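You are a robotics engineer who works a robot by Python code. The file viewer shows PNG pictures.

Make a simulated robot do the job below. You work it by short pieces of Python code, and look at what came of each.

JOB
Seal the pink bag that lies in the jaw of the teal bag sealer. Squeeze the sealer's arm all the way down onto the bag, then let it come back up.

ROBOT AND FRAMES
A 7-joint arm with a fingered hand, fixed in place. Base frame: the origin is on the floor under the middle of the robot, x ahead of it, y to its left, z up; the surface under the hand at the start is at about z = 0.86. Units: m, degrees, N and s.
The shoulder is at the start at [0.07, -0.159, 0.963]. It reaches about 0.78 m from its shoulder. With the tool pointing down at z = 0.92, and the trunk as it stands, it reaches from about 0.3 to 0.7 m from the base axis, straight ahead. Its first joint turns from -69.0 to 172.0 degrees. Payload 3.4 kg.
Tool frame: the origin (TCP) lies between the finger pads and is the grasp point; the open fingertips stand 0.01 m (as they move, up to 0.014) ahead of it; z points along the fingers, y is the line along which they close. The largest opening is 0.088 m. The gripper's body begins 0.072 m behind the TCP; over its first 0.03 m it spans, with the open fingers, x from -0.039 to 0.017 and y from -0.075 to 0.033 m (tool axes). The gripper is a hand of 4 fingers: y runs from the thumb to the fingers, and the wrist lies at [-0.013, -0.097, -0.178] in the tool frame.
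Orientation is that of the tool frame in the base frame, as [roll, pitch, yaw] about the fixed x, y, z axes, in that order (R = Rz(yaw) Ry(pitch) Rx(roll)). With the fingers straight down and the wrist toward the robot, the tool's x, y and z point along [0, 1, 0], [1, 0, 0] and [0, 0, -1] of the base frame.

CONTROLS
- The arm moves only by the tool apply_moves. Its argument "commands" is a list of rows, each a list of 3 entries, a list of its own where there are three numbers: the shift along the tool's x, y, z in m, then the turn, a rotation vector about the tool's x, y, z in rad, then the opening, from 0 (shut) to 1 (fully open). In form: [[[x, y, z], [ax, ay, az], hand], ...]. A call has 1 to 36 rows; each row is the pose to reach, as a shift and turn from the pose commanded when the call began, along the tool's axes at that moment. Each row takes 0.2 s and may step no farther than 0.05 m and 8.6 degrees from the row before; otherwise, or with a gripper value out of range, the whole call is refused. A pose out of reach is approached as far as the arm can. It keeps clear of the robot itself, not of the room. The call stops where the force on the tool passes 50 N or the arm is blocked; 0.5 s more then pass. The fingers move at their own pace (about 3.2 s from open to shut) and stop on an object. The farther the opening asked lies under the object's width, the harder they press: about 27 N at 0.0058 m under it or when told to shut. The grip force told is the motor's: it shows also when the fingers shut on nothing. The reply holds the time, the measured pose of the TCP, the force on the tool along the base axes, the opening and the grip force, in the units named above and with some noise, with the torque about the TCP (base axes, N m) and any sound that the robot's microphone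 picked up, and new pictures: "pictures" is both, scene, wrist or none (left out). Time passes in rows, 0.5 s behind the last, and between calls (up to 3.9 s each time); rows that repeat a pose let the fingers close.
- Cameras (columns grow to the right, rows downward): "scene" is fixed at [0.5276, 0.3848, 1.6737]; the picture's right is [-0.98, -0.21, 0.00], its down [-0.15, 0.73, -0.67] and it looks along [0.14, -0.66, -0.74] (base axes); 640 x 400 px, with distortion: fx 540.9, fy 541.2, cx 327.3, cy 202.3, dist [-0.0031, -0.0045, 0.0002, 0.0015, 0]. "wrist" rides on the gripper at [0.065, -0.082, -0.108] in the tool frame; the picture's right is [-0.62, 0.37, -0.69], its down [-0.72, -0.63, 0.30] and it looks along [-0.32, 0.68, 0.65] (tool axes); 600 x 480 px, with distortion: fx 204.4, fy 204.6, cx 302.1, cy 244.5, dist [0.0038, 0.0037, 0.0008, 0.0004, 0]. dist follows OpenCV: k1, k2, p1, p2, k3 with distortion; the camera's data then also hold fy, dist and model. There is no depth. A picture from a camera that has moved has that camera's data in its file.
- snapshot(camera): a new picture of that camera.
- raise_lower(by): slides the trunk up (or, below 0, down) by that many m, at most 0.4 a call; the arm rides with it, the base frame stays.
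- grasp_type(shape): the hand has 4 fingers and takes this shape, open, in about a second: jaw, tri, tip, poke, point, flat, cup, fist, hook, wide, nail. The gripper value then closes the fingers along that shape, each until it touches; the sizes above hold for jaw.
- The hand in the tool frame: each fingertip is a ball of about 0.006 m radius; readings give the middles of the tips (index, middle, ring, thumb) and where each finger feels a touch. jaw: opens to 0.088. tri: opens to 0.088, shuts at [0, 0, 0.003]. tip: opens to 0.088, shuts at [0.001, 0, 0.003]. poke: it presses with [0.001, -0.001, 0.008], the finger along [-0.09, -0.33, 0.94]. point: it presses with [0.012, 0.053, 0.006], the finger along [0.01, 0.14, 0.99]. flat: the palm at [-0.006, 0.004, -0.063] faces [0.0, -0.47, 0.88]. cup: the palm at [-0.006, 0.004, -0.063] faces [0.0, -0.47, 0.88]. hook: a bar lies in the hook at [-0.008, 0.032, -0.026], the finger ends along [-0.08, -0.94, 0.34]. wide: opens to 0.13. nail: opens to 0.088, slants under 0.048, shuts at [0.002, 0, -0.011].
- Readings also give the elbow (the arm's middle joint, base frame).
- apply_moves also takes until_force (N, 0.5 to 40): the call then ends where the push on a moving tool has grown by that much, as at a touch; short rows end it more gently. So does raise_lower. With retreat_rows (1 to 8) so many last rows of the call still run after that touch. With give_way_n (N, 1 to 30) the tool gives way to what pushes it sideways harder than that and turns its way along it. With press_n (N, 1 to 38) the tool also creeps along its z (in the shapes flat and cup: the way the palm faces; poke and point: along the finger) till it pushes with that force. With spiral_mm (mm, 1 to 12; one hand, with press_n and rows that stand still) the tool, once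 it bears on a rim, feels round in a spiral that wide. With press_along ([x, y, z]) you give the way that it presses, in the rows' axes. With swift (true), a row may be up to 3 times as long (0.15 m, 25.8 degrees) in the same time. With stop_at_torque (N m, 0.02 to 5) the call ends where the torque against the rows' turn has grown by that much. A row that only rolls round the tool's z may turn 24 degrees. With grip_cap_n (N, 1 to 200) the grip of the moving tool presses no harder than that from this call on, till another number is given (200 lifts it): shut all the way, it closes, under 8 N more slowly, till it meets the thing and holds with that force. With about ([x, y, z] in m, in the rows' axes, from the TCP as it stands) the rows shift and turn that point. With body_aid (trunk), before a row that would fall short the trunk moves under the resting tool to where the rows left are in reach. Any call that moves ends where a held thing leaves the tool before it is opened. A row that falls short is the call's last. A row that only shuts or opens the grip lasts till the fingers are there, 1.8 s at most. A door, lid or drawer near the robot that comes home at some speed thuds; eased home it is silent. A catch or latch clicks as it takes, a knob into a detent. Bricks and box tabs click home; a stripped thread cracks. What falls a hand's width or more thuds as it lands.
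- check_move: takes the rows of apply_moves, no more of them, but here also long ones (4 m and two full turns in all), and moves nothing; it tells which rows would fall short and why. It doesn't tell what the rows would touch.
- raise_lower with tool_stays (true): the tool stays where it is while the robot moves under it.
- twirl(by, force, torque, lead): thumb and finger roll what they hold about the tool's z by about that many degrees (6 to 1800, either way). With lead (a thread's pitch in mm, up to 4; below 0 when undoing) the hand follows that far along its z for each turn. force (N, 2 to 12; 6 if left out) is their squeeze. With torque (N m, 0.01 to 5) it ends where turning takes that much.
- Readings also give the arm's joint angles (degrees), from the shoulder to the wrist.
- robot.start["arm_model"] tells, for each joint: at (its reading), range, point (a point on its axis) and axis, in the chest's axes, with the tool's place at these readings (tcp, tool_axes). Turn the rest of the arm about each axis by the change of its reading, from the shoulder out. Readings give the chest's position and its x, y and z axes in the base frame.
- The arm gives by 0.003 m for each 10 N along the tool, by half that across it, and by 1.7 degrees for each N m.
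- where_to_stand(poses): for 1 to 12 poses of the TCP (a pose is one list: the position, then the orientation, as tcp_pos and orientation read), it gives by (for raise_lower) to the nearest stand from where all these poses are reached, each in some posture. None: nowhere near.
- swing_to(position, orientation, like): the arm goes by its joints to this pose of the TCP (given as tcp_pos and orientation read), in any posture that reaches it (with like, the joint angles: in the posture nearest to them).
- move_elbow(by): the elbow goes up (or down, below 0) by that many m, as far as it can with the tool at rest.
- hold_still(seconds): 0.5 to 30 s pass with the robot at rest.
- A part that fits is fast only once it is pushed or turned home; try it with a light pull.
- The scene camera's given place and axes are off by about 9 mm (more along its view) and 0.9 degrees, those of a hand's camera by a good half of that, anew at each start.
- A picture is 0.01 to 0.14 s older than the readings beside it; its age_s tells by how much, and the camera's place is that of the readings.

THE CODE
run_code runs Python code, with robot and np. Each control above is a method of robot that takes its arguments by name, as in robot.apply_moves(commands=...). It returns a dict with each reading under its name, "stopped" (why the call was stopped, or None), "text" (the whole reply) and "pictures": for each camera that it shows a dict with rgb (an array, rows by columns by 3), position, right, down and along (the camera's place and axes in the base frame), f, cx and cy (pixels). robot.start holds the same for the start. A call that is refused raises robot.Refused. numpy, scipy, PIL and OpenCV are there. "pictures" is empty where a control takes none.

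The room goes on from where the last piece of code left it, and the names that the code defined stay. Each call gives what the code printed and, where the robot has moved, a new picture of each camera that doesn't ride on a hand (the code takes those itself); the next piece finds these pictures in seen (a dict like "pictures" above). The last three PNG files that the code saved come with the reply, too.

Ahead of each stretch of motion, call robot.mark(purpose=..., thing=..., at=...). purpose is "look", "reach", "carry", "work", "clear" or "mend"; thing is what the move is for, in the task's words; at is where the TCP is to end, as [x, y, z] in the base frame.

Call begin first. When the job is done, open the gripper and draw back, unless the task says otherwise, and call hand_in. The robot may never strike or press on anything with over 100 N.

Request:
begin()

```text
The code runs in /workdir/runs/start0.
time: 0.0
tcp_pos: [0.5111, -0.1995, 1.2302]
orientation: [-180.0, -0.1, 89.9]
wrist_force: [0.0, -0.7, -0.2]
moment: [0.01, 0.03, 0.01]
opening: 0.0878
grasp_force: 0.0
shape: jaw
fingertips: [[0.0048, 0.0496, 0.0022], [-0.009, 0.0501, 0.0035], [-0.0235, 0.0501, 0.0004], [-0.0007, -0.0499, 0.0005]]
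joint angles: [157.3, 11.8, 22.4, 31.7, -25.1, -91.2, 1.4]
elbow: [0.2027, -0.2034, 1.2062]
trunk travel left (down, up): [-0.585, 0.255]
chest position: [0.0006, -0.0005, 0.9621]
chest axes: [[1.0, -0.0002, -0.0005], [0.0002, 1.0, 0.001], [0.0005, -0.001, 1.0]]
at 0 s; pictures: scene
```

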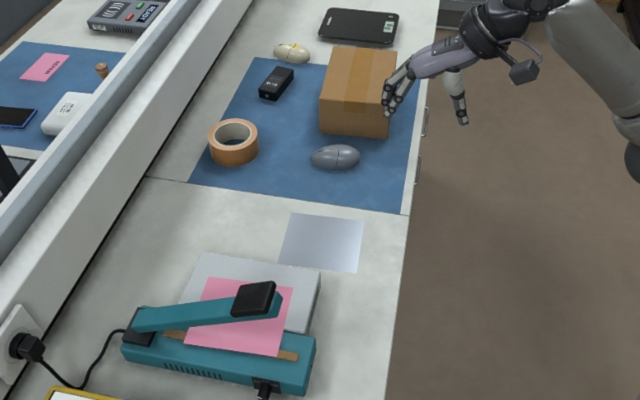

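```python
from PIL import Image
import cv2
print({k:v for k,v in robot.start.items() if k not in('pictures',)})
s=robot.snapshot(camera='scene'); w=robot.snapshot(camera='wrist')
S0=s['pictures']['scene']; W0=w['pictures']['wrist']
for p in (S0,W0): print({k:v for k,v in p.items() if k!='rgb'})
Image.fromarray(S0['rgb']).resize((1280,800),Image.LANCZOS).save('s0.png')
Image.fromarray(S0['rgb'][230:400,90:350]).resize((1300,850),Image.LANCZOS).save('s0c.png')
Image.fromarray(W0['rgb']).resize((1200,960),Image.LANCZOS).save('w0.png')
```

```text
{'stopped': None, 'text': 'time: 0.0\ntcp_pos: [0.5111, -0.1995, 1.2302]\norientation: [-180.0, -0.1, 89.9]\nwrist_force: [0.0, -0.7, -0.2]\nmoment: [0.01, 0.03, 0.01]\nopening: 0.0878\ngrasp_force: 0.0\nshape: jaw\nfingertips: [[0.0048, 0.0496, 0.0022], [-0.009, 0.0501, 0.0035], [-0.0235, 0.0501, 0.0004], [-0.0007, -0.0499, 0.0005]]\njoint angles: [157.3, 11.8, 22.4, 31.7, -25.1, -91.2, 1.4]\nelbow: [0.2027, -0.2034, 1.2062]\ntrunk travel left (down, up): [-0.585, 0.255]\nchest position: [0.0006, -0.0005, 0.9621]\nchest axes: [[1.0, -0.0002, -0.0005], [0.0002, 1.0, 0.001], [0.0005, -0.001, 1.0]]', 'time': 0.0, 'tcp_pos': [0.5111, -0.1995, 1.2302], 'orientation': [-180.0, -0.1, 89.9], 'wrist_force': [0.0, -0.7, -0.2], 'moment': [0.01, 0.03, 0.01], 'opening': 0.0878, 'grasp_force': 0.0, 'shape': 'jaw', 'fingertips': [[0.0048, 0.0496, 0.0022], [-0.009, 0.0501, 0.0035], [-0.0235, 0.0501, 0.0004], [-0.0007, -0.0499, 0.0005]], 'joint angles': [157.3, 11.8, 22.4, 31.7, -25.1, -91.2, 1.4], 'elbow': [0.2027, -0.2034, 1.2062], 'trunk travel left (down, up)': [-0.585, 0.255], 'chest position': [0.0006, -0.0005, 0.9621], 'chest axes': [[1.0, -0.0002, -0.0005], [0.0002, 1.0, 0.001], [0.0005, -0.001, 1.0]], 'arm_model': {'at': [157.29, 11.75,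 22.42, 31.67, -25.11, -91.24, 1.35], 'range': [[-66.0, 170.0], [-23.0, 147.0], [-147.0, 147.0], [2.0, 144.0], [-164.0, 164.0], [-115.0, 115.0], [-172.0, 172.0]], 'point': [[0.0695, -0.0911, 0.0004], [0.0695, -0.1578, 0.0005], [0.1012, -0.1748, 0.0763], [0.2004, -0.2039, 0.2451], [0.258, -0.2138, 0.3235], [0.414, -0.2092, 0.4465], [0.4471, -0.2092, 0.4026]], 'axis': [[0.0, -1.0, 0.001], [0.9227, -0.0004, -0.3856], [0.3775, -0.2028, 0.9035], [-0.2792, 0.9054, 0.3198], [0.7849, 0.0233, 0.6192], [0.0181, -0.9997, 0.0147], [0.6022, -0.0008, -0.7983]], 'slides': [False, False, False, False, False, False, False], 'tcp': [0.5109, -0.1967, 0.2688], 'tool_axes': [[0.0007, 1.0, -0.0005], [1.0, -0.0007, 0.0005], [0.0005, -0.0005, -1.0]]}}
{'position': array([0.5276, 0.3848, 1.6737]), 'right': array([-0.978 , -0.2084,  0.    ]), 'down': array([-0.1545,  0.7252, -0.6709]), 'along': array([ 0.1398, -0.6562, -0.7415]), 'f': 540.9, 'cx': 327.3, 'cy': 202.3, 'fy': 541.2, 'dist': array([-0.0031, -0.0045,  0.0002,  0.0015,  0.    ]), 'model': 'radial', 'age_s': 0.076}
{'position': array([ 0.4307, -0.1346,  1.3383]), 'right': array([ 0.3687, -0.6213,  0.6913]), 'down': array([-0.6307, -0.7136, -0.3049]), 'along': array([ 0.6829, -0.3235, -0.655 ]), 'f': 204.4, 'cx': 302.1, 'cy': 244.5, 'fy': 204.6, 'dist': array([0.0038, 0.0037, 0.0008, 0.0004, 0.    ]), 'model': 'radial', 'age_s': 0.041}
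at 0 s; pictures: s0.png, s0c.png, w0.png
```

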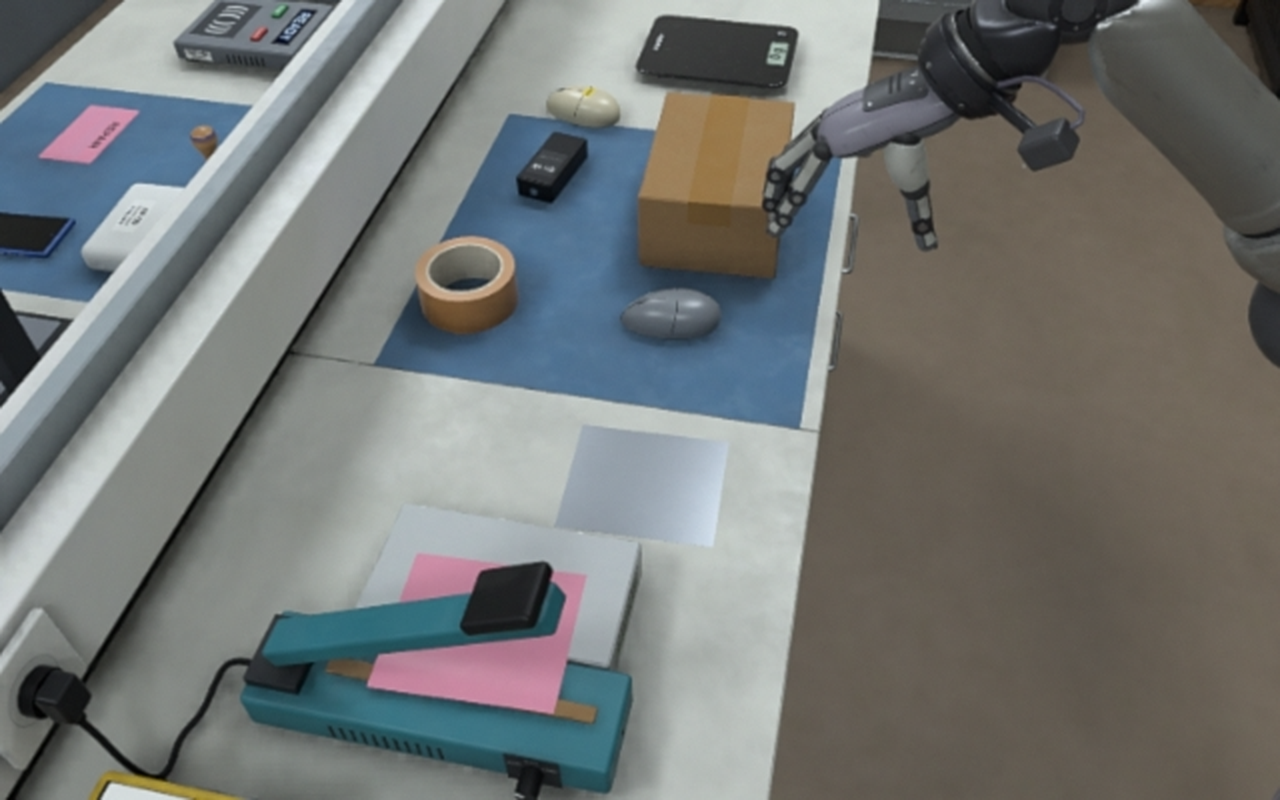

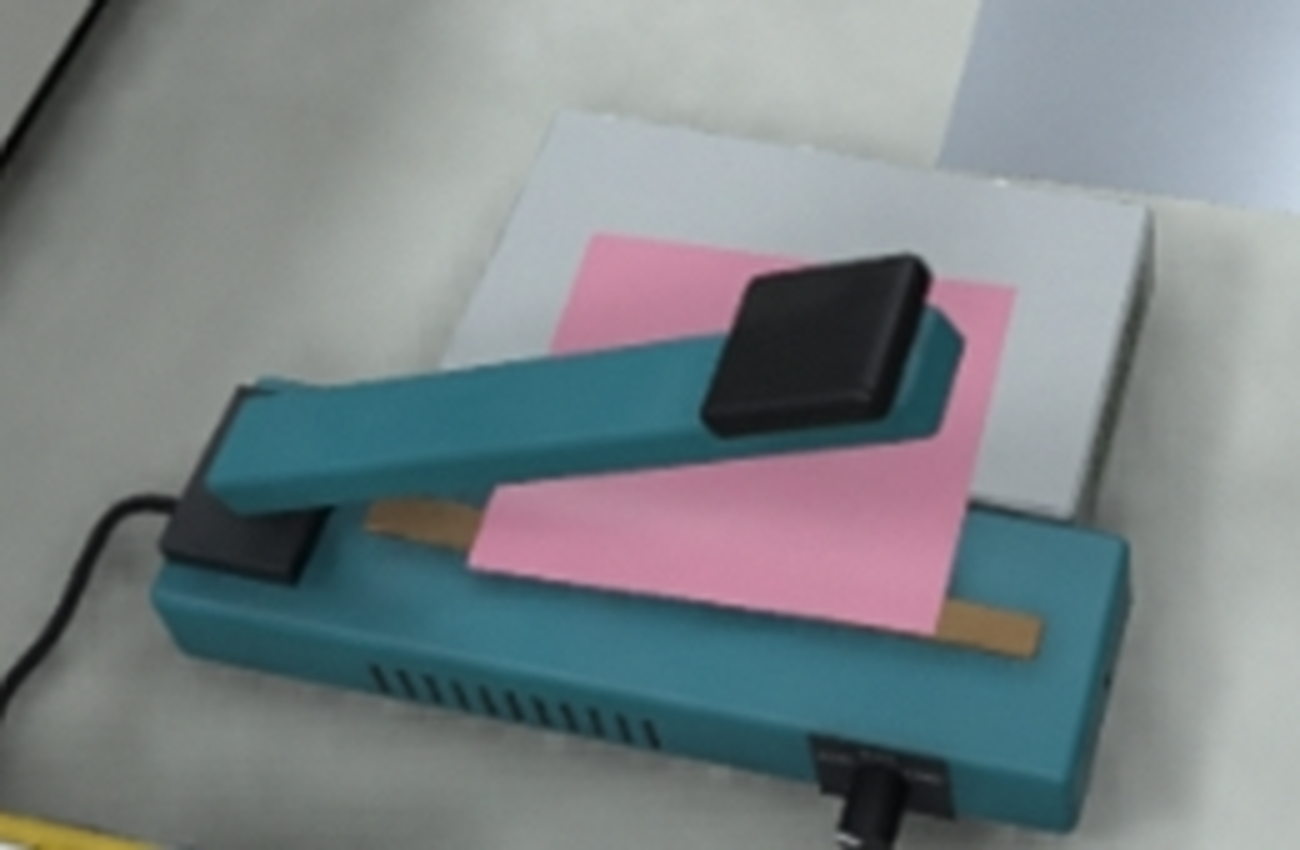

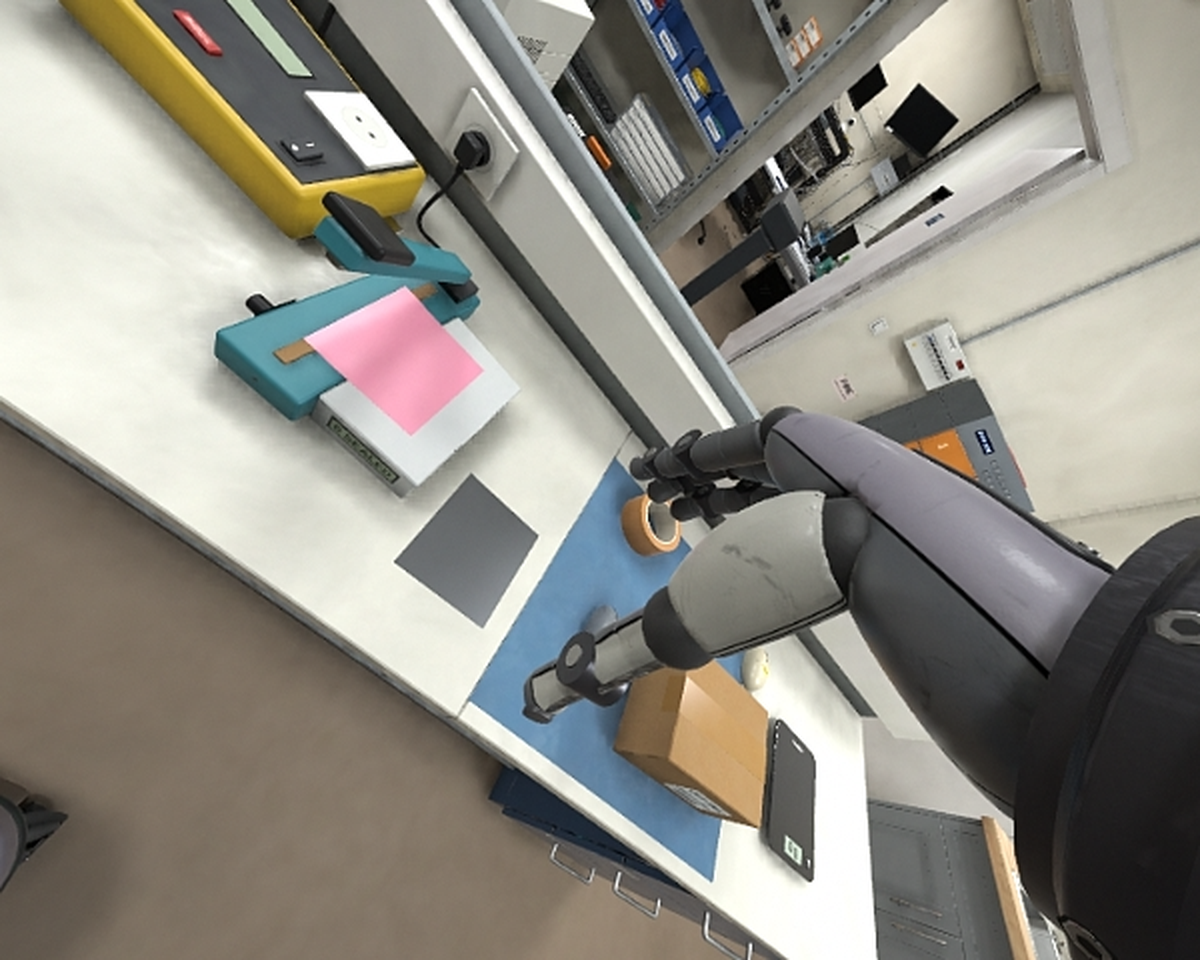

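```python
def avg(cam,n=8):
    ims=[robot.snapshot(camera=cam)['pictures'][cam] for _ in range(n)]
    p=dict(ims[-1]); p['rgb']=np.mean([i['rgb'].astype(float) for i in ims],0).astype(np.uint8); return p
def crop(p,x0,y0,x1,y1,k,name,grid=True):
    im=Image.fromarray(p['rgb'][y0:y1,x0:x1]).resize(((x1-x0)*k,(y1-y0)*k),Image.BICUBIC)
    a=np.array(im)
    if grid:
        for x in range((x0//10+1)*10,x1,10):
            X=int((x-x0+0.5)*k); cv2.line(a,(X,0),(X,8),(255,255,0),1); cv2.putText(a,str(x),(X-12,20),0,0.4,(255,0,0),1)
        for y in range((y0//10+1)*10,y1,10):
            Y=int((y-y0+0.5)*k); cv2.line(a,(0,Y),(8,Y),(255,255,0),1); cv2.putText(a,str(y),(10,Y+4),0,0.4,(255,0,0),1)
    Image.fromarray(a).save(name)
crop(W0,95,80,275,260,6,'w0c.png')
crop(S0,110,240,330,400,6,'s0c.png')
```

```text
at 0 s; pictures: w0c.png, s0c.png
```

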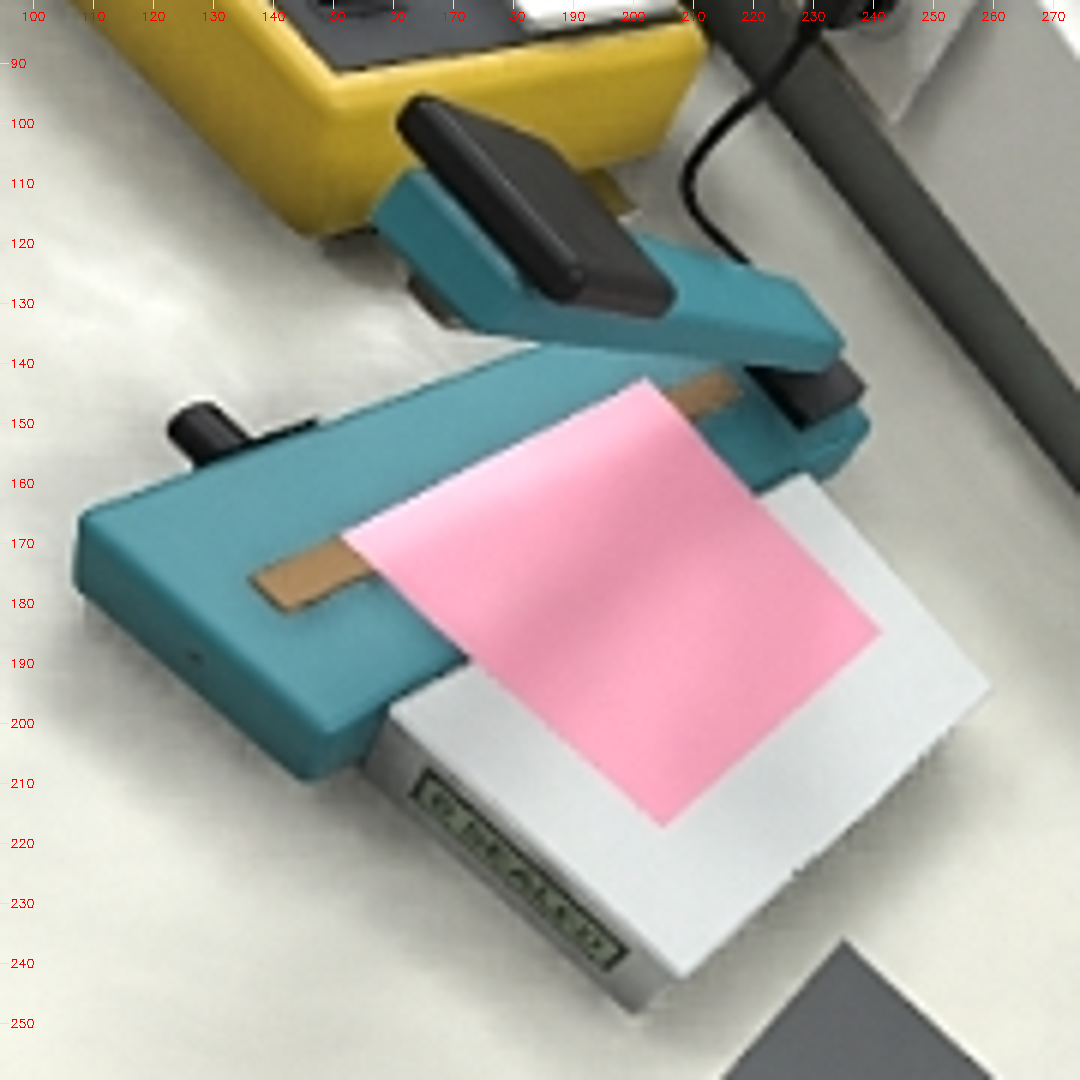

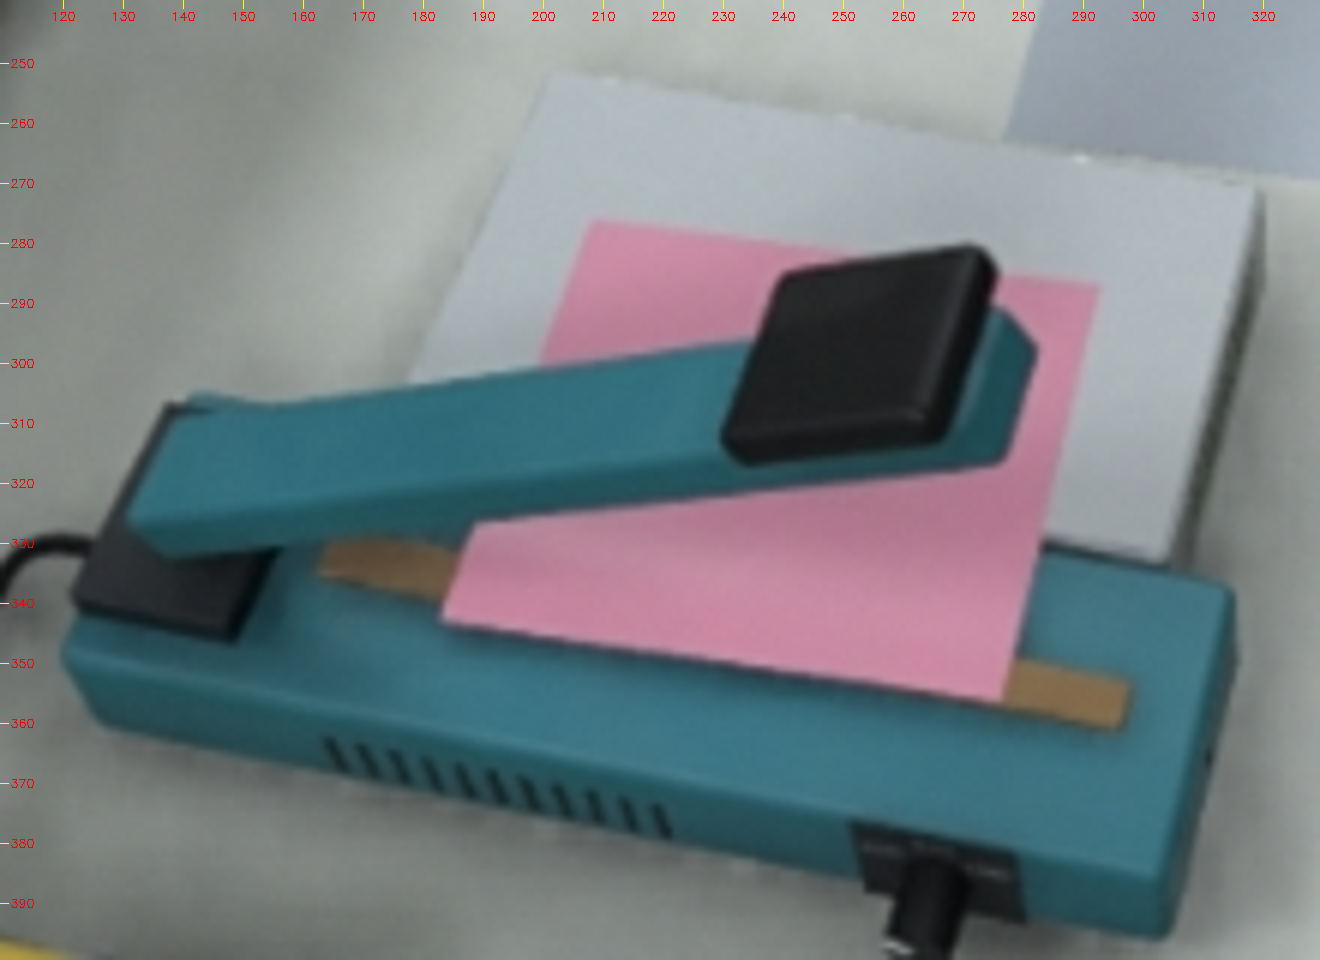

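```python
def ray(p,u,v):
    K=np.array([[p['f'],0,p['cx']],[0,p['fy'],p['cy']],[0,0,1]])
    x,y=cv2.undistortPoints(np.array([[[u,v]]],float),K,np.array(p['dist'],float))[0,0]
    d=x*np.array(p['right'])+y*np.array(p['down'])+np.array(p['along']); return np.array(p['position']),d/np.linalg.norm(d)
def tri(obs):
    A=np.zeros((3,3));b=np.zeros(3);rs=[ray(*o) for o in obs]
    for o,d in rs:
        M=np.eye(3)-np.outer(d,d);A+=M;b+=M@o
    X=np.linalg.solve(A,b); return X,[float(np.linalg.norm(np.cross(X-o,d))) for o,d in rs]
def onz(p,u,v,z):
    o,d=ray(p,u,v); return o+d*(z-o[2])/d[2]
def proj(p,X):
    K=np.array([[p['f'],0,p['cx']],[0,p['fy'],p['cy']],[0,0,1]])
    R=np.array([p['right'],p['down'],p['along']]); c=(np.atleast_2d(X)-p['position'])@R.T
    return cv2.projectPoints(c,np.zeros(3),np.zeros(3),K,np.array(p['dist'],float))[0][:,0]
sc=lambda X,Y:(110+X/6-.5,240+Y/6-.5)
wc=lambda X,Y:(95+X/6-.5,80+Y/6-.5)
pairs={'bag near-left':(sc(1001,702),wc(341,537)),'bag far-left':(sc(440,621),wc(645,377)),'bag far-right':(sc(592,219),wc(881,631)),'bag near-right':(sc(1101,285),wc(664,828)),
'tray near-right':(sc(1256,187),wc(683,978)),'tray far-right':(sc(553,71),wc(991,686)),'tray near-left':(sc(1168,560),wc(390,708)),
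'strip near-left':(sc(1121,730),wc(248,580)),'strip near-right':(sc(1133,682),wc(286,612)),
'pad near-left':(sc(926,412),wc(422,98)),'pad near-right':(sc(977,250),wc(577,272)),'pad far-right':(sc(782,274),wc(673,293)),'pad far-left':(sc(726,428),wc(535,137)),
'arm far-left':(sc(128,520),wc(793,281)),'arm far-right':(sc(188,414),wc(843,345)),
'sheet a':((291.3,212.7),(235.3,236.3)),'sheet b':((364,219.8),(241.5,313.3)),'sheet c':((356,272.5),(197,280.5))}
pairs['sheet a']=((291.3,212.7),(269,268))
pairs['sheet d']=((277.5,262.5),(235.3,236.3))
for k,(a,b) in pairs.items():
    X,e=tri([(S0,*a),(W0,*b)]); print(k,X.round(4),np.round(e,4))
```

```text
bag near-left [0.6873 0.029  0.909 ] [0.006 0.006]
bag far-left [0.8345 0.0376 0.9133] [0.0077 0.0077]
bag far-right [ 0.8417 -0.0917  0.9096] [0.0085 0.0085]
bag near-right [ 0.6952 -0.1015  0.9048] [0.0072 0.0072]
tray near-right [ 0.66   -0.146   0.8992] [0.0062 0.0062]
tray far-right [ 0.8717 -0.14    0.9097] [0.0091 0.0091]
tray near-left [ 0.6565 -0.0214  0.9041] [0.0065 0.0065]
strip near-left [0.6558 0.0291 0.906 ] [0.0054 0.0054]
strip near-right [0.6559 0.0161 0.9069] [0.0056 0.0056]
pad near-left [0.6864 0.0449 1.0749] [0.0055 0.0055]
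pad near-right [6.8800e-01 1.0000e-03 1.0727e+00] [0.0061 0.0061]
pad far-right [7.364e-01 8.000e-04 1.048e+00] [0.0062 0.0062]
pad far-left [0.733  0.0458 1.0522] [0.0044 0.0044]
arm far-left [0.9122 0.0394 0.9412] [0.0084 0.0084]
arm far-right [0.9099 0.0081 0.9422] [0.0082 0.0082]
sheet a [ 0.7559 -0.3123  0.8498] [0.0104 0.0104]
sheet b [ 0.6081 -0.3229  0.847 ] [0.008 0.008]
sheet c [ 0.6011 -0.1915  0.847 ] [0.0066 0.0066]
sheet d [ 0.7483 -0.1807  0.8552] [0.0089 0.0089]
at 0 s; pictures: none, as the robot has not moved
```

```python
S0=avg('scene');W0=avg('wrist')
crop(S0,360,30,500,140,8,'s0h.png')
crop(W0,240,200,400,380,6,'w0h.png')
crop(S0,170,40,430,290,4,'s0t.png')
```

```text
at 0 s; pictures: s0h.png, w0h.png, s0t.png
```

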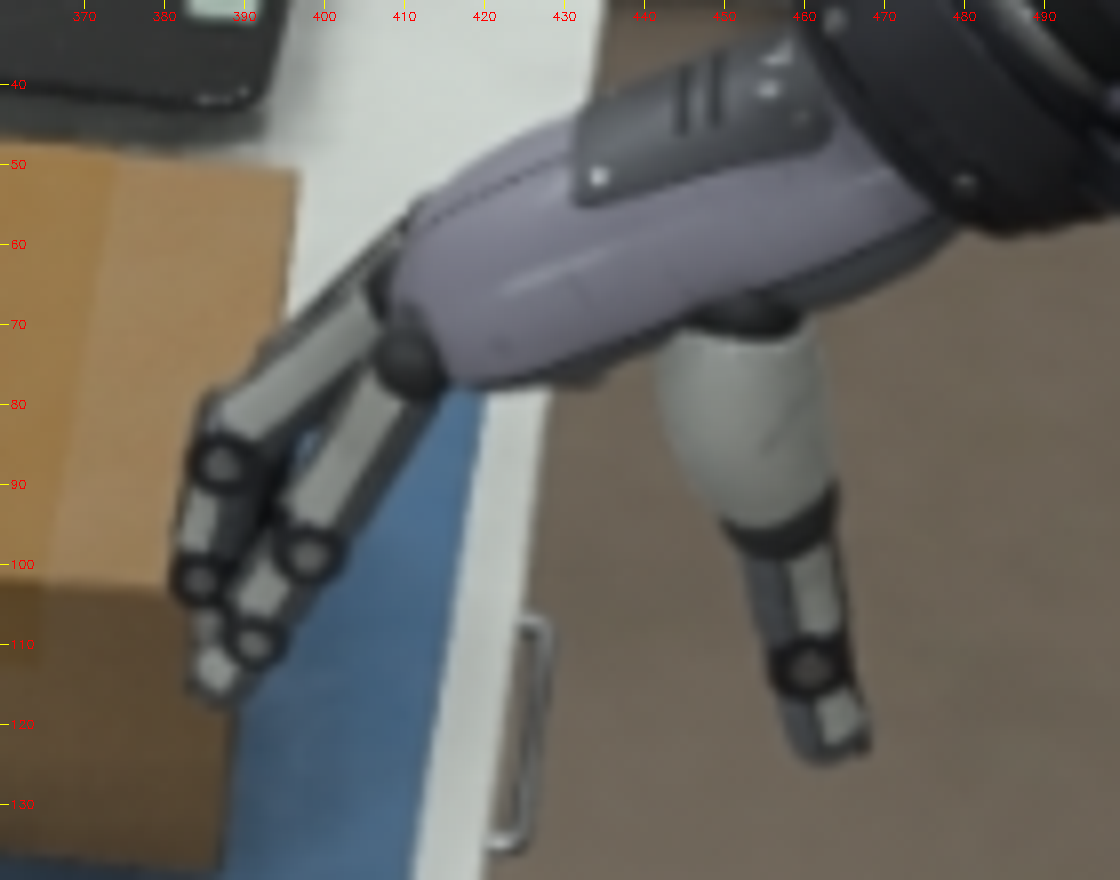

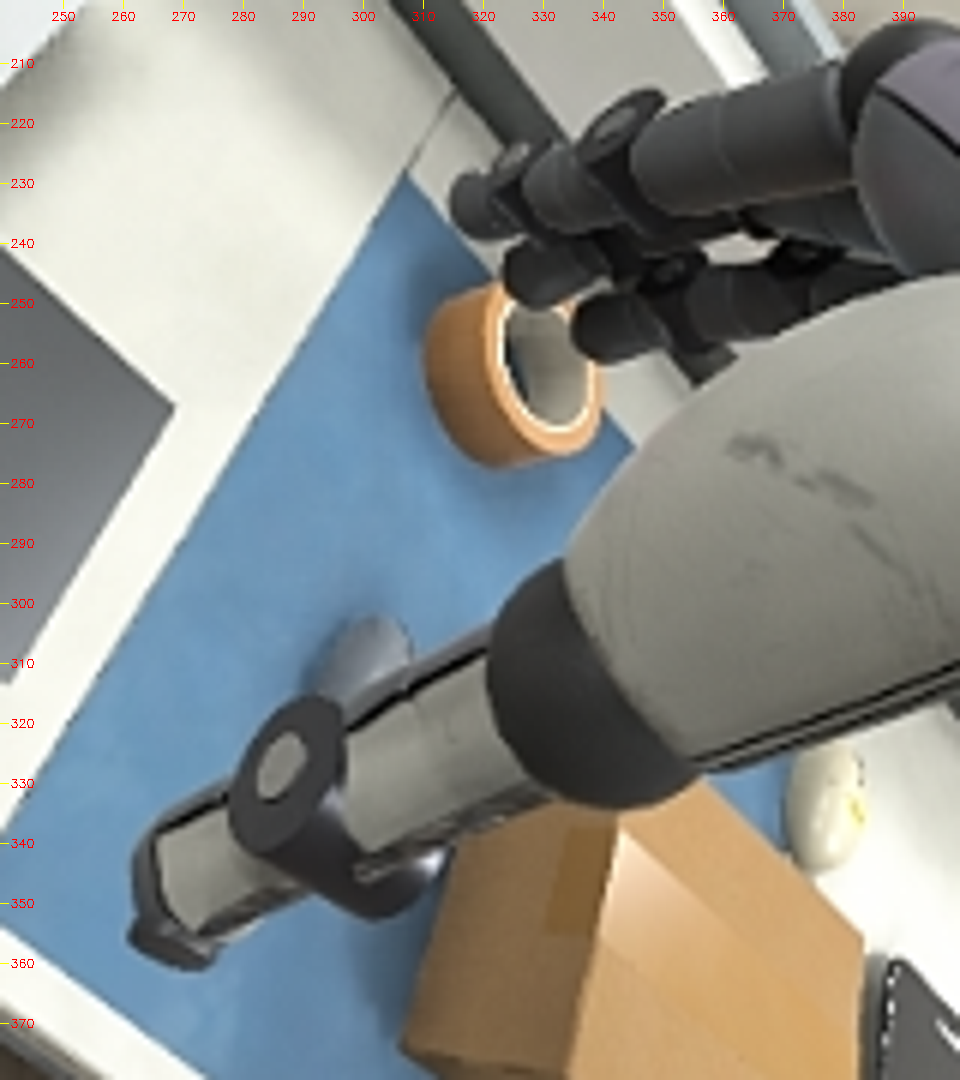

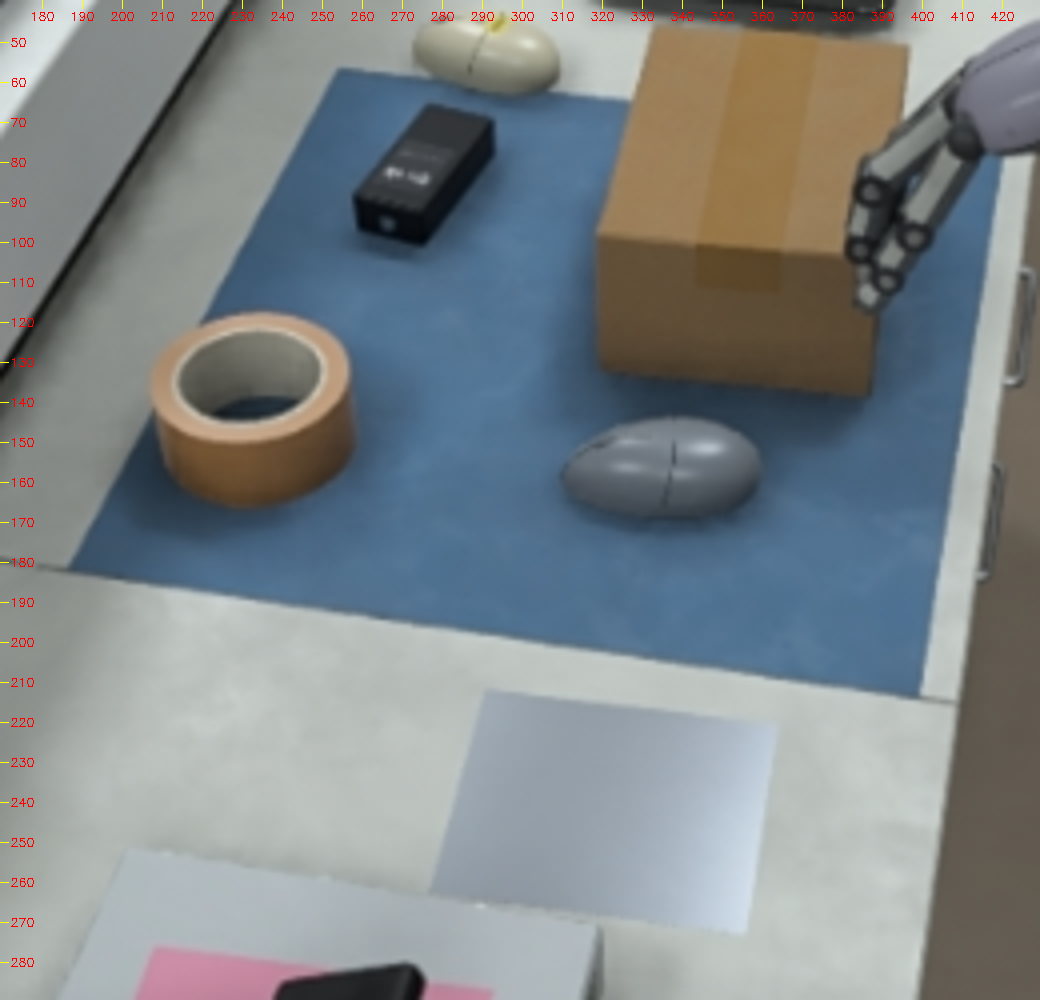

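```python
from scipy.spatial.transform import Rotation as Rot, Slerp
from scipy.optimize import least_squares
st=robot.start
P0=np.array(st['tcp_pos']);R0=Rot.from_euler('xyz',st['orientation'],degrees=True)
tips=P0+R0.apply(np.array(st['fingertips']))
print(proj(S0,tips),proj(W0,tips))
pairs['mat far']=((186.3,181.7),(307,228.2)); pairs['mat near']=((399.3,213.3),(234.3,350.3))
pairs['box a']=((386,137.7),(306.5,374.2)); pairs['box b']=((318.7,97.7),(355.5,329.3));pairs['box c']=((333,46),(383.5,355.7))
pairs['sheet a']=((290.8,211.8),(268.9,267.2));pairs['sheet d']=((276.8,262),(234.9,236))
good=[k for k in pairs if not k.startswith(('pad','arm','box b'))]
def adj(p,x):
    q=dict(p);r=Rot.from_rotvec(x[3:]);q['position']=p['position']+x[:3]
    for k in('right','down','along'):q[k]=r.apply(p[k])
    return q
def res(x):
    S=adj(S0,x[:6]);W=adj(W0,x[6:12]);X=x[15:].reshape(-1,3);r=[x[:3]/.007,x[3:6]/np.radians(.6),x[6:9]/.004,x[9:12]/np.radians(.35),[(x[12]-.86)/.005]]
    for k,Xi in zip(good,X):
        r+=[(proj(S,Xi)[0]-pairs[k][0])/.6,(proj(W,Xi)[0]-pairs[k][1])/.6]
        if k.startswith(('sheet','mat')): r.append([(Xi[2]-x[12])/.001])
        if k.startswith('tray'): r.append([(Xi[2]-x[13])/.001])
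        if k.startswith('strip'): r.append([(Xi[2]-x[14])/.001])
    r+=[(proj(S,tips[[0,3]])-[[386.8,114],[462.6,120.7]]).ravel()/1.0,(proj(W,tips)-[[320,233.5],[328.7,245],[340.5,254],[270.5,347]]).ravel()/1.5]
    return np.concatenate(r)
x0=np.concatenate([np.zeros(12),[.86,.9,.9],np.concatenate([tri([(S0,*pairs[k][0]),(W0,*pairs[k][1])])[0] for k in good])])
f=least_squares(res,x0,x_scale=.01);print(f.cost,f.x[:15].round(4))
S=adj(S0,f.x[:6]);W=adj(W0,f.x[6:12]);xs=f.x[:6].copy();xw=f.x[6:12].copy()
PT={}
for k,(a,b) in pairs.items():
    X,e=tri([(S,*a),(W,*b)]);PT[k]=X; print(k,X.round(4),np.round(e,4))
print(proj(S,tips),proj(W,tips))
```

```text
[[394.18597469 106.66293376]
 [395.05461586 101.13901828]
 [396.6399696   92.84987105]
 [471.03332654 113.04139585]] [[312.38416632 238.35444042]
 [320.67597147 249.47930156]
 [332.47071144 259.63478802]
 [260.25022154 354.43183319]]
9.204481546229186 [-7.300e-03 -8.000e-04  5.600e-03 -8.100e-03 -3.500e-03 -3.400e-03
 -4.000e-03  1.000e-03 -4.400e-03  1.400e-03  1.130e-02 -1.200e-03
  8.652e-01  9.126e-01  9.138e-01]
bag near-left [0.6767 0.0235 0.9155] [0.0002 0.0002]
bag far-left [0.8243 0.032  0.9159] [0.0001 0.0001]
bag far-right [ 0.8303 -0.0959  0.9141] [0.0003 0.0003]
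bag near-right [ 0.6831 -0.1043  0.9143] [0.0003 0.0003]
tray near-right [ 0.6476 -0.1471  0.9117] [0.0004 0.0004]
tray far-right [ 0.8603 -0.1439  0.9137] [0.0004 0.0004]
tray near-left [ 0.6455 -0.0258  0.9128] [0.0008 0.0008]
strip near-left [0.6453 0.0237 0.9133] [0.0001 0.0001]
strip near-right [0.6453 0.011  0.9146] [0.0001 0.0001]
pad near-left [0.677  0.0388 1.0772] [0. 0.]
pad near-right [ 0.6781 -0.0045  1.076 ] [0.0003 0.0003]
pad far-right [ 0.7264 -0.0046  1.0507] [0.0004 0.0004]
pad far-left [0.7235 0.0399 1.0542] [0.0018 0.0018]
arm far-left [0.9031 0.0337 0.9417] [0.0002 0.0002]
arm far-right [0.9004 0.0026 0.9431] [0.0006 0.0006]
sheet a [ 0.7417 -0.3082  0.8659] [0.0001 0.0001]
sheet b [ 0.5945 -0.3148  0.8695] [0.0007 0.0007]
sheet c [ 0.5888 -0.1898  0.8652] [0.0005 0.0005]
sheet d [ 0.7355 -0.1814  0.8665] [0.0006 0.0006]
mat far [ 0.9805 -0.3461  0.8649] [0.0006 0.0006]
mat near [ 0.5278 -0.3528  0.8613] [0. 0.]
box a [ 0.5847 -0.5743  0.8649] [0.0001 0.0001]
box b [ 0.7518 -0.623   0.9347] [0.0142 0.0142]
box c [ 0.7508 -0.7782  0.9608] [0.0004 0.0004]
[[387.27912442 114.32655013]
 [388.19683597 108.80869885]
 [389.78783921 100.56288407]
 [463.42074831 120.42587095]] [[320.02337937 233.29484593]
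 [328.11734738 244.54511785]
 [339.8211131  254.77399603]
 [271.39803746 346.40875667]]
at 0 s; pictures: none, as the robot has not moved
```

```python
for k,(a,b) in {'blk far-right top':(sc(168,405),wc(865,386)),'arm tip top right':(sc(1003,309),wc(521,291)),'arm tip bottom right':(sc(1038,350),wc(485,333)),'arm tip bottom left':(sc(1004,462),wc(372,212))}.items():
    X,e=tri([(S,*a),(W,*b)]);print(k,X.round(4),np.round(e,4))
for q in [(72,597),(235,628),(235,643),(168,405)]: print(q,[onz(S,*sc(*q),z).round(4) for z in (.912,.93,.94)])
def ony(p,u,v,y):
    o,d=ray(p,u,v); return o+d*(y-o[1])/d[1]
print('arm far bottom left',ony(S,*sc(168,559),.035))
for yaw in (90,105):
  for lean in (0,8,15):
    R=Rot.from_euler('z',yaw-90,degrees=True)*Rot.from_euler('y',-lean,degrees=True)*Rot.from_euler('xyz',[180,0,90],degrees=True)
    e=list(R.as_euler('xyz',degrees=True))
    r=robot.where_to_stand(poses=[[.705,.025,1.10]+e,[.70,.025,1.055]+e,[.662,.025,.94]+e])
    print(yaw,lean,r.get('text'))
am=st['arm_model']
def fk(q,dz=0):
    T=np.eye(4)
    for a,p,qq,q0 in zip(am['axis'],am['point'],q,am['at']):
        a=np.array(a)/np.linalg.norm(a);M=np.eye(4);M[:3,:3]=Rot.from_rotvec(a*np.radians(qq-q0)).as_matrix();M[:3,3]=p-M[:3,:3]@p;T=T@M
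    return T[:3,:3]@am['tcp']+T[:3,3]+[0,0,.962+dz], Rot.from_matrix(T[:3,:3]@np.array(am['tool_axes']).T)
def ik(P,R,dz,q0=None):
    q0=np.array(am['at']) if q0 is None else q0;rg=np.array(am['range'])
    def r(q):
        p,Rr=fk(q,dz);return np.r_[(p-P)*1000,(Rr*R.inv()).as_rotvec()*200,(q-q0)*.005]
    f=least_squares(r,q0,bounds=(rg[:,0],rg[:,1]));return f.x.round(0),round(float(np.linalg.norm(f.fun[:6])),1)
for dz in (.1,.15,.2):
  for yaw,lean in((90,0),(90,8),(100,5)):
    R=Rot.from_euler('z',yaw-90,degrees=True)*Rot.from_euler('y',-lean,degrees=True)*Rot.from_euler('xyz',[180,0,90],degrees=True)
    print(dz,yaw,lean,ik([.70,.025,1.10],R,dz),ik([.66,.025,.945],R,dz))
```

```text
blk far-right top [ 0.9176 -0.0096  0.9231] [0.0002 0.0002]
arm tip top right [0.6714 0.0015 1.0636] [0.0004 0.0004]
arm tip bottom right [0.6645 0.0018 1.0502] [0.001 0.001]
arm tip bottom left [0.6634 0.0329 1.0523] [0.0004 0.0004]
(72, 597) [array([0.923 , 0.0435, 0.912 ]), array([0.9135, 0.0515, 0.93  ]), array([0.9083, 0.0559, 0.94  ])]
(235, 628) [array([0.8774, 0.043 , 0.912 ]), array([0.869, 0.051, 0.93 ]), array([0.8644, 0.0554, 0.94  ])]
(235, 643) [array([0.8756, 0.0469, 0.912 ]), array([0.8673, 0.0548, 0.93  ]), array([0.8626, 0.0592, 0.94  ])]
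(168, 405) [array([ 0.9236, -0.0155,  0.912 ]), array([ 0.9142, -0.0061,  0.93  ]), array([ 9.089e-01, -9.000e-04,  9.400e-01])]
arm far bottom left [0.89566626 0.035      0.92703006]
90 0 by: None
90 8 by: None
90 15 by: None
105 0 by: None
105 8 by: None
105 15 by: 0.2
0.1 90 0 (array([117., -14.,  28.,  11., -32., -67.,  21.]), 17.8) (array([128., -13.,  15.,  59., -26., -35.,  35.]), 0.0)
0.1 90 8 (array([121., -14.,  21.,  19., -27., -59.,  23.]), 0.0) (array([134., -20.,   6.,  70., -19., -20.,  38.]), 0.0)
0.1 100 5 (array([117., -12.,  27.,  11., -26., -63.,   9.]), 4.8) (array([131., -10.,  16.,  67., -24., -23.,  25.]), 0.0)
0.15 90 0 (array([113., -14.,  27.,  11., -32., -65.,  21.]), 6.5) (array([124., -16.,  11.,  61., -25., -28.,  37.]), 0.0)
0.15 90 8 (array([126., -12.,  18.,  39., -28., -46.,  30.]), 0.0) (array([128., -23.,   3.,  71., -22., -14.,  44.]), 0.0)
0.15 100 5 (array([122.,  -9.,  24.,  32., -25., -50.,  14.]), 0.0) (array([126., -13.,  11.,  68., -21., -16.,  25.]), 0.0)
0.2 90 0 (array([114., -14.,  20.,  23., -27., -56.,  25.]), 0.0) (array([118., -19.,   6.,  60., -23., -23.,  39.]), 0.0)
0.2 90 8 (array([126., -13.,  15.,  47., -28., -37.,  34.]), 0.0) (array([121., -23.,   2.,  69., -43., -11.,  64.]), 0.0)
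0.2 100 5 (array([122.,  -8.,  22.,  42., -27., -40.,  18.]), 0.0) (array([120., -17.,   7.,  67., -18., -10.,  25.]), 0.0)
at 0 s; pictures: scene
```

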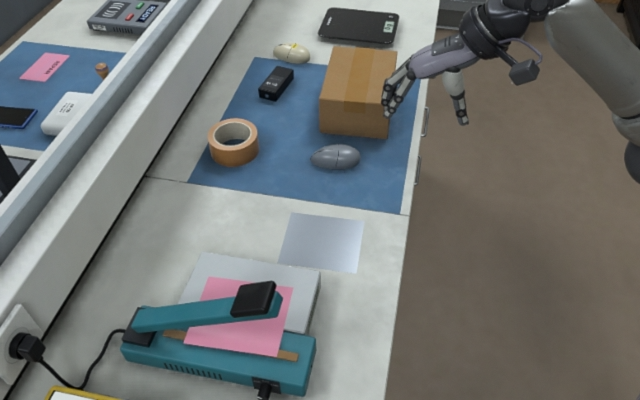

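```python
def ori(yaw,lean): return Rot.from_euler('z',yaw-90,degrees=True)*Rot.from_euler('y',-lean,degrees=True)*Rot.from_euler('xyz',[180,0,90],degrees=True)
def rows(poses,Pc,Rc,hand):
    return [[list(map(float,Rc.inv().apply(np.array(p)-Pc))),list(map(float,(Rc.inv()*R).as_rotvec())),hand] for p,R in poses]
for yaw,lean in ((90,8),(105,5),(105,10),(105,15),(115,5),(115,10),(125,8)):
    R=ori(yaw,lean);e=list(R.as_euler('xyz',degrees=True))
    ps=[[.695,.022,1.09],[.695,.022,1.055],[.66,.022,.945]]
    print(yaw,lean,[robot.where_to_stand(poses=[p+e])['text'] for p in ps],robot.where_to_stand(poses=[p+e for p in ps])['text'])
    print('   ',robot.check_move(commands=rows([(p,R) for p in ps],P0,R0,1))['text'])
```

```text
90 8 ['by: 0.2', 'by: 0.2', 'by: 0.1'] by: 0.2
    would fall short: row 1, 2 (row 1: the arm is stretched; short by 0.092 m and 2.0 degrees; another posture of the arm reaches the last pose; with body_aid the robot looks for a place from which the rows are in reach)
fingertips at the last pose, as now bent (base frame): [[0.709, 0.028, 0.95], [0.71, 0.014, 0.95], [0.71, 0.0, 0.953], [0.611, 0.023, 0.938]]
105 5 ['by: None', 'by: 0.2', 'by: 0.1'] by: None
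    would fall short: row 1, 2 (row 1: the arm is stretched; short by 0.128 m and 7.0 degrees; another posture of the arm reaches the last pose; with body_aid the robot looks for a place from which the rows are in reach)
fingertips at the last pose, as now bent (base frame): [[0.706, 0.041, 0.948], [0.711, 0.028, 0.947], [0.714, 0.014, 0.95], [0.612, 0.01, 0.94]]
105 10 ['by: 0.2', 'by: 0.2', 'by: 0.1'] by: 0.2
    would fall short: row 1, 2 (row 1: the arm is stretched; short by 0.069 m and 4.0 degrees; another posture of the arm reaches the last pose; with body_aid the robot looks for a place from which the rows are in reach)
fingertips at the last pose, as now bent (base frame): [[0.706, 0.041, 0.952], [0.711, 0.028, 0.951], [0.714, 0.014, 0.954], [0.613, 0.011, 0.936]]
105 15 ['by: 0.2', 'by: 0.2', 'by: 0.1'] by: 0.2
    would fall short: row 1 (row 1: the arm is stretched; short by 0.013 m and 1.0 degrees; another posture of the arm reaches the last pose; with body_aid the robot looks for a place from which the rows are in reach)
fingertips at the last pose, as now bent (base frame): [[0.705, 0.041, 0.956], [0.71, 0.027, 0.956], [0.713, 0.014, 0.958], [0.614, 0.011, 0.932]]
115 5 ['by: None', 'by: 0.2', 'by: 0.1'] by: None
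    would fall short: row 1, 2 (row 1: the arm is stretched; short by 0.139 m and 11.0 degrees; another posture of the arm reaches the last pose; with body_aid the robot looks for a place from which the rows are in reach)
fingertips at the last pose, as now bent (base frame): [[0.702, 0.049, 0.948], [0.709, 0.036, 0.947], [0.715, 0.024, 0.95], [0.615, 0.002, 0.94]]
115 10 ['by: 0.2', 'by: 0.2', 'by: 0.1'] by: 0.2
    would fall short: row 1, 2 (row 1: the arm is stretched; short by 0.085 m and 7.0 degrees; another posture of the arm reaches the last pose; with body_aid the robot looks for a place from which the rows are in reach)
fingertips at the last pose, as now bent (base frame): [[0.702, 0.049, 0.952], [0.709, 0.036, 0.951], [0.715, 0.023, 0.954], [0.616, 0.003, 0.936]]
125 8 ['by: None', 'by: 0.2', 'by: 0.1'] by: None
    would fall short: row 1, 2 (row 1: the arm is stretched; short by 0.122 m and 13.0 degrees; another posture of the arm reaches the last pose; with body_aid the robot looks for a place from which the rows are in reach)
fingertips at the last pose, as now bent (base frame): [[0.697, 0.056, 0.95], [0.706, 0.045, 0.95], [0.714, 0.033, 0.952], [0.62, -0.005, 0.938]]
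at 0 s; pictures: scene
```

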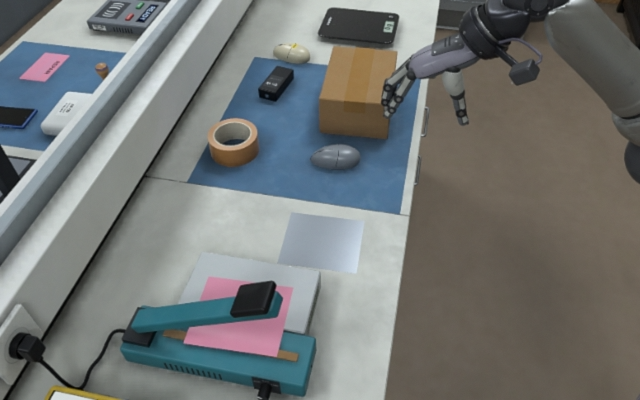

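```python
robot.mark(purpose='reach',thing="the sealer's arm",at=[0.695,0.022,1.09])
r=robot.grasp_type(shape='fist');print(r['text'])
r=robot.raise_lower(by=0.19,tool_stays=True);print(r['text'])
S1=avg('scene',4);W1=avg('wrist',2)
crop(S1,360,10,540,140,7,'s1h.png')
Image.fromarray(W1['rgb']).resize((1200,960),Image.LANCZOS).save('w1.png')
```

```text
time: 1.6
tcp_pos: [0.5114, -0.1996, 1.2305]
orientation: [-180.0, -0.1, 90.0]
wrist_force: [1.1, -0.3, 0.8]
moment: [-0.01, 0.02, 0.01]
opening: 0.0
grasp_force: 0.0
shape: fist
fingertips: [[0.0045, -0.0051, -0.045], [-0.0074, -0.0052, -0.0461], [-0.0216, -0.0082, -0.0502], [0.0181, 0.0183, -0.0174]]
joint angles: [157.0, 11.7, 22.4, 31.1, -25.1, -91.5, 1.2]
elbow: [0.1985, -0.2073, 1.2063]
trunk travel left (down, up): [-0.585, 0.255]
chest position: [0.0005, -0.0005, 0.9621]
chest axes: [[1.0, 0.0, -0.0004], [0.0, 1.0, 0.001], [0.0004, -0.001, 1.0]]
time: 4.8
tcp_pos: [0.5112, -0.1995, 1.2299]
orientation: [-180.0, -0.2, 89.9]
wrist_force: [-0.2, 0.7, -0.5]
moment: [0.01, -0.02, 0.0]
opening: 0.0807
grasp_force: 0.1
shape: fist
fingertips: [[0.0047, -0.0038, -0.0493], [-0.008, -0.0059, -0.0485], [-0.0214, -0.0088, -0.0531], [0.017, 0.0152, -0.0161]]
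joint angles: [169.6, 34.1, 24.7, 93.4, -50.9, -57.1, 26.8]
elbow: [0.1405, -0.306, 1.3787]
trunk travel left (down, up): [-0.775, 0.065]
chest position: [0.0005, -0.0005, 1.151]
chest axes: [[1.0, 0.0, -0.0003], [0.0, 1.0, 0.0012], [0.0003, -0.0012, 1.0]]
at 5 s; pictures: scene, s1h.png, w1.png
```

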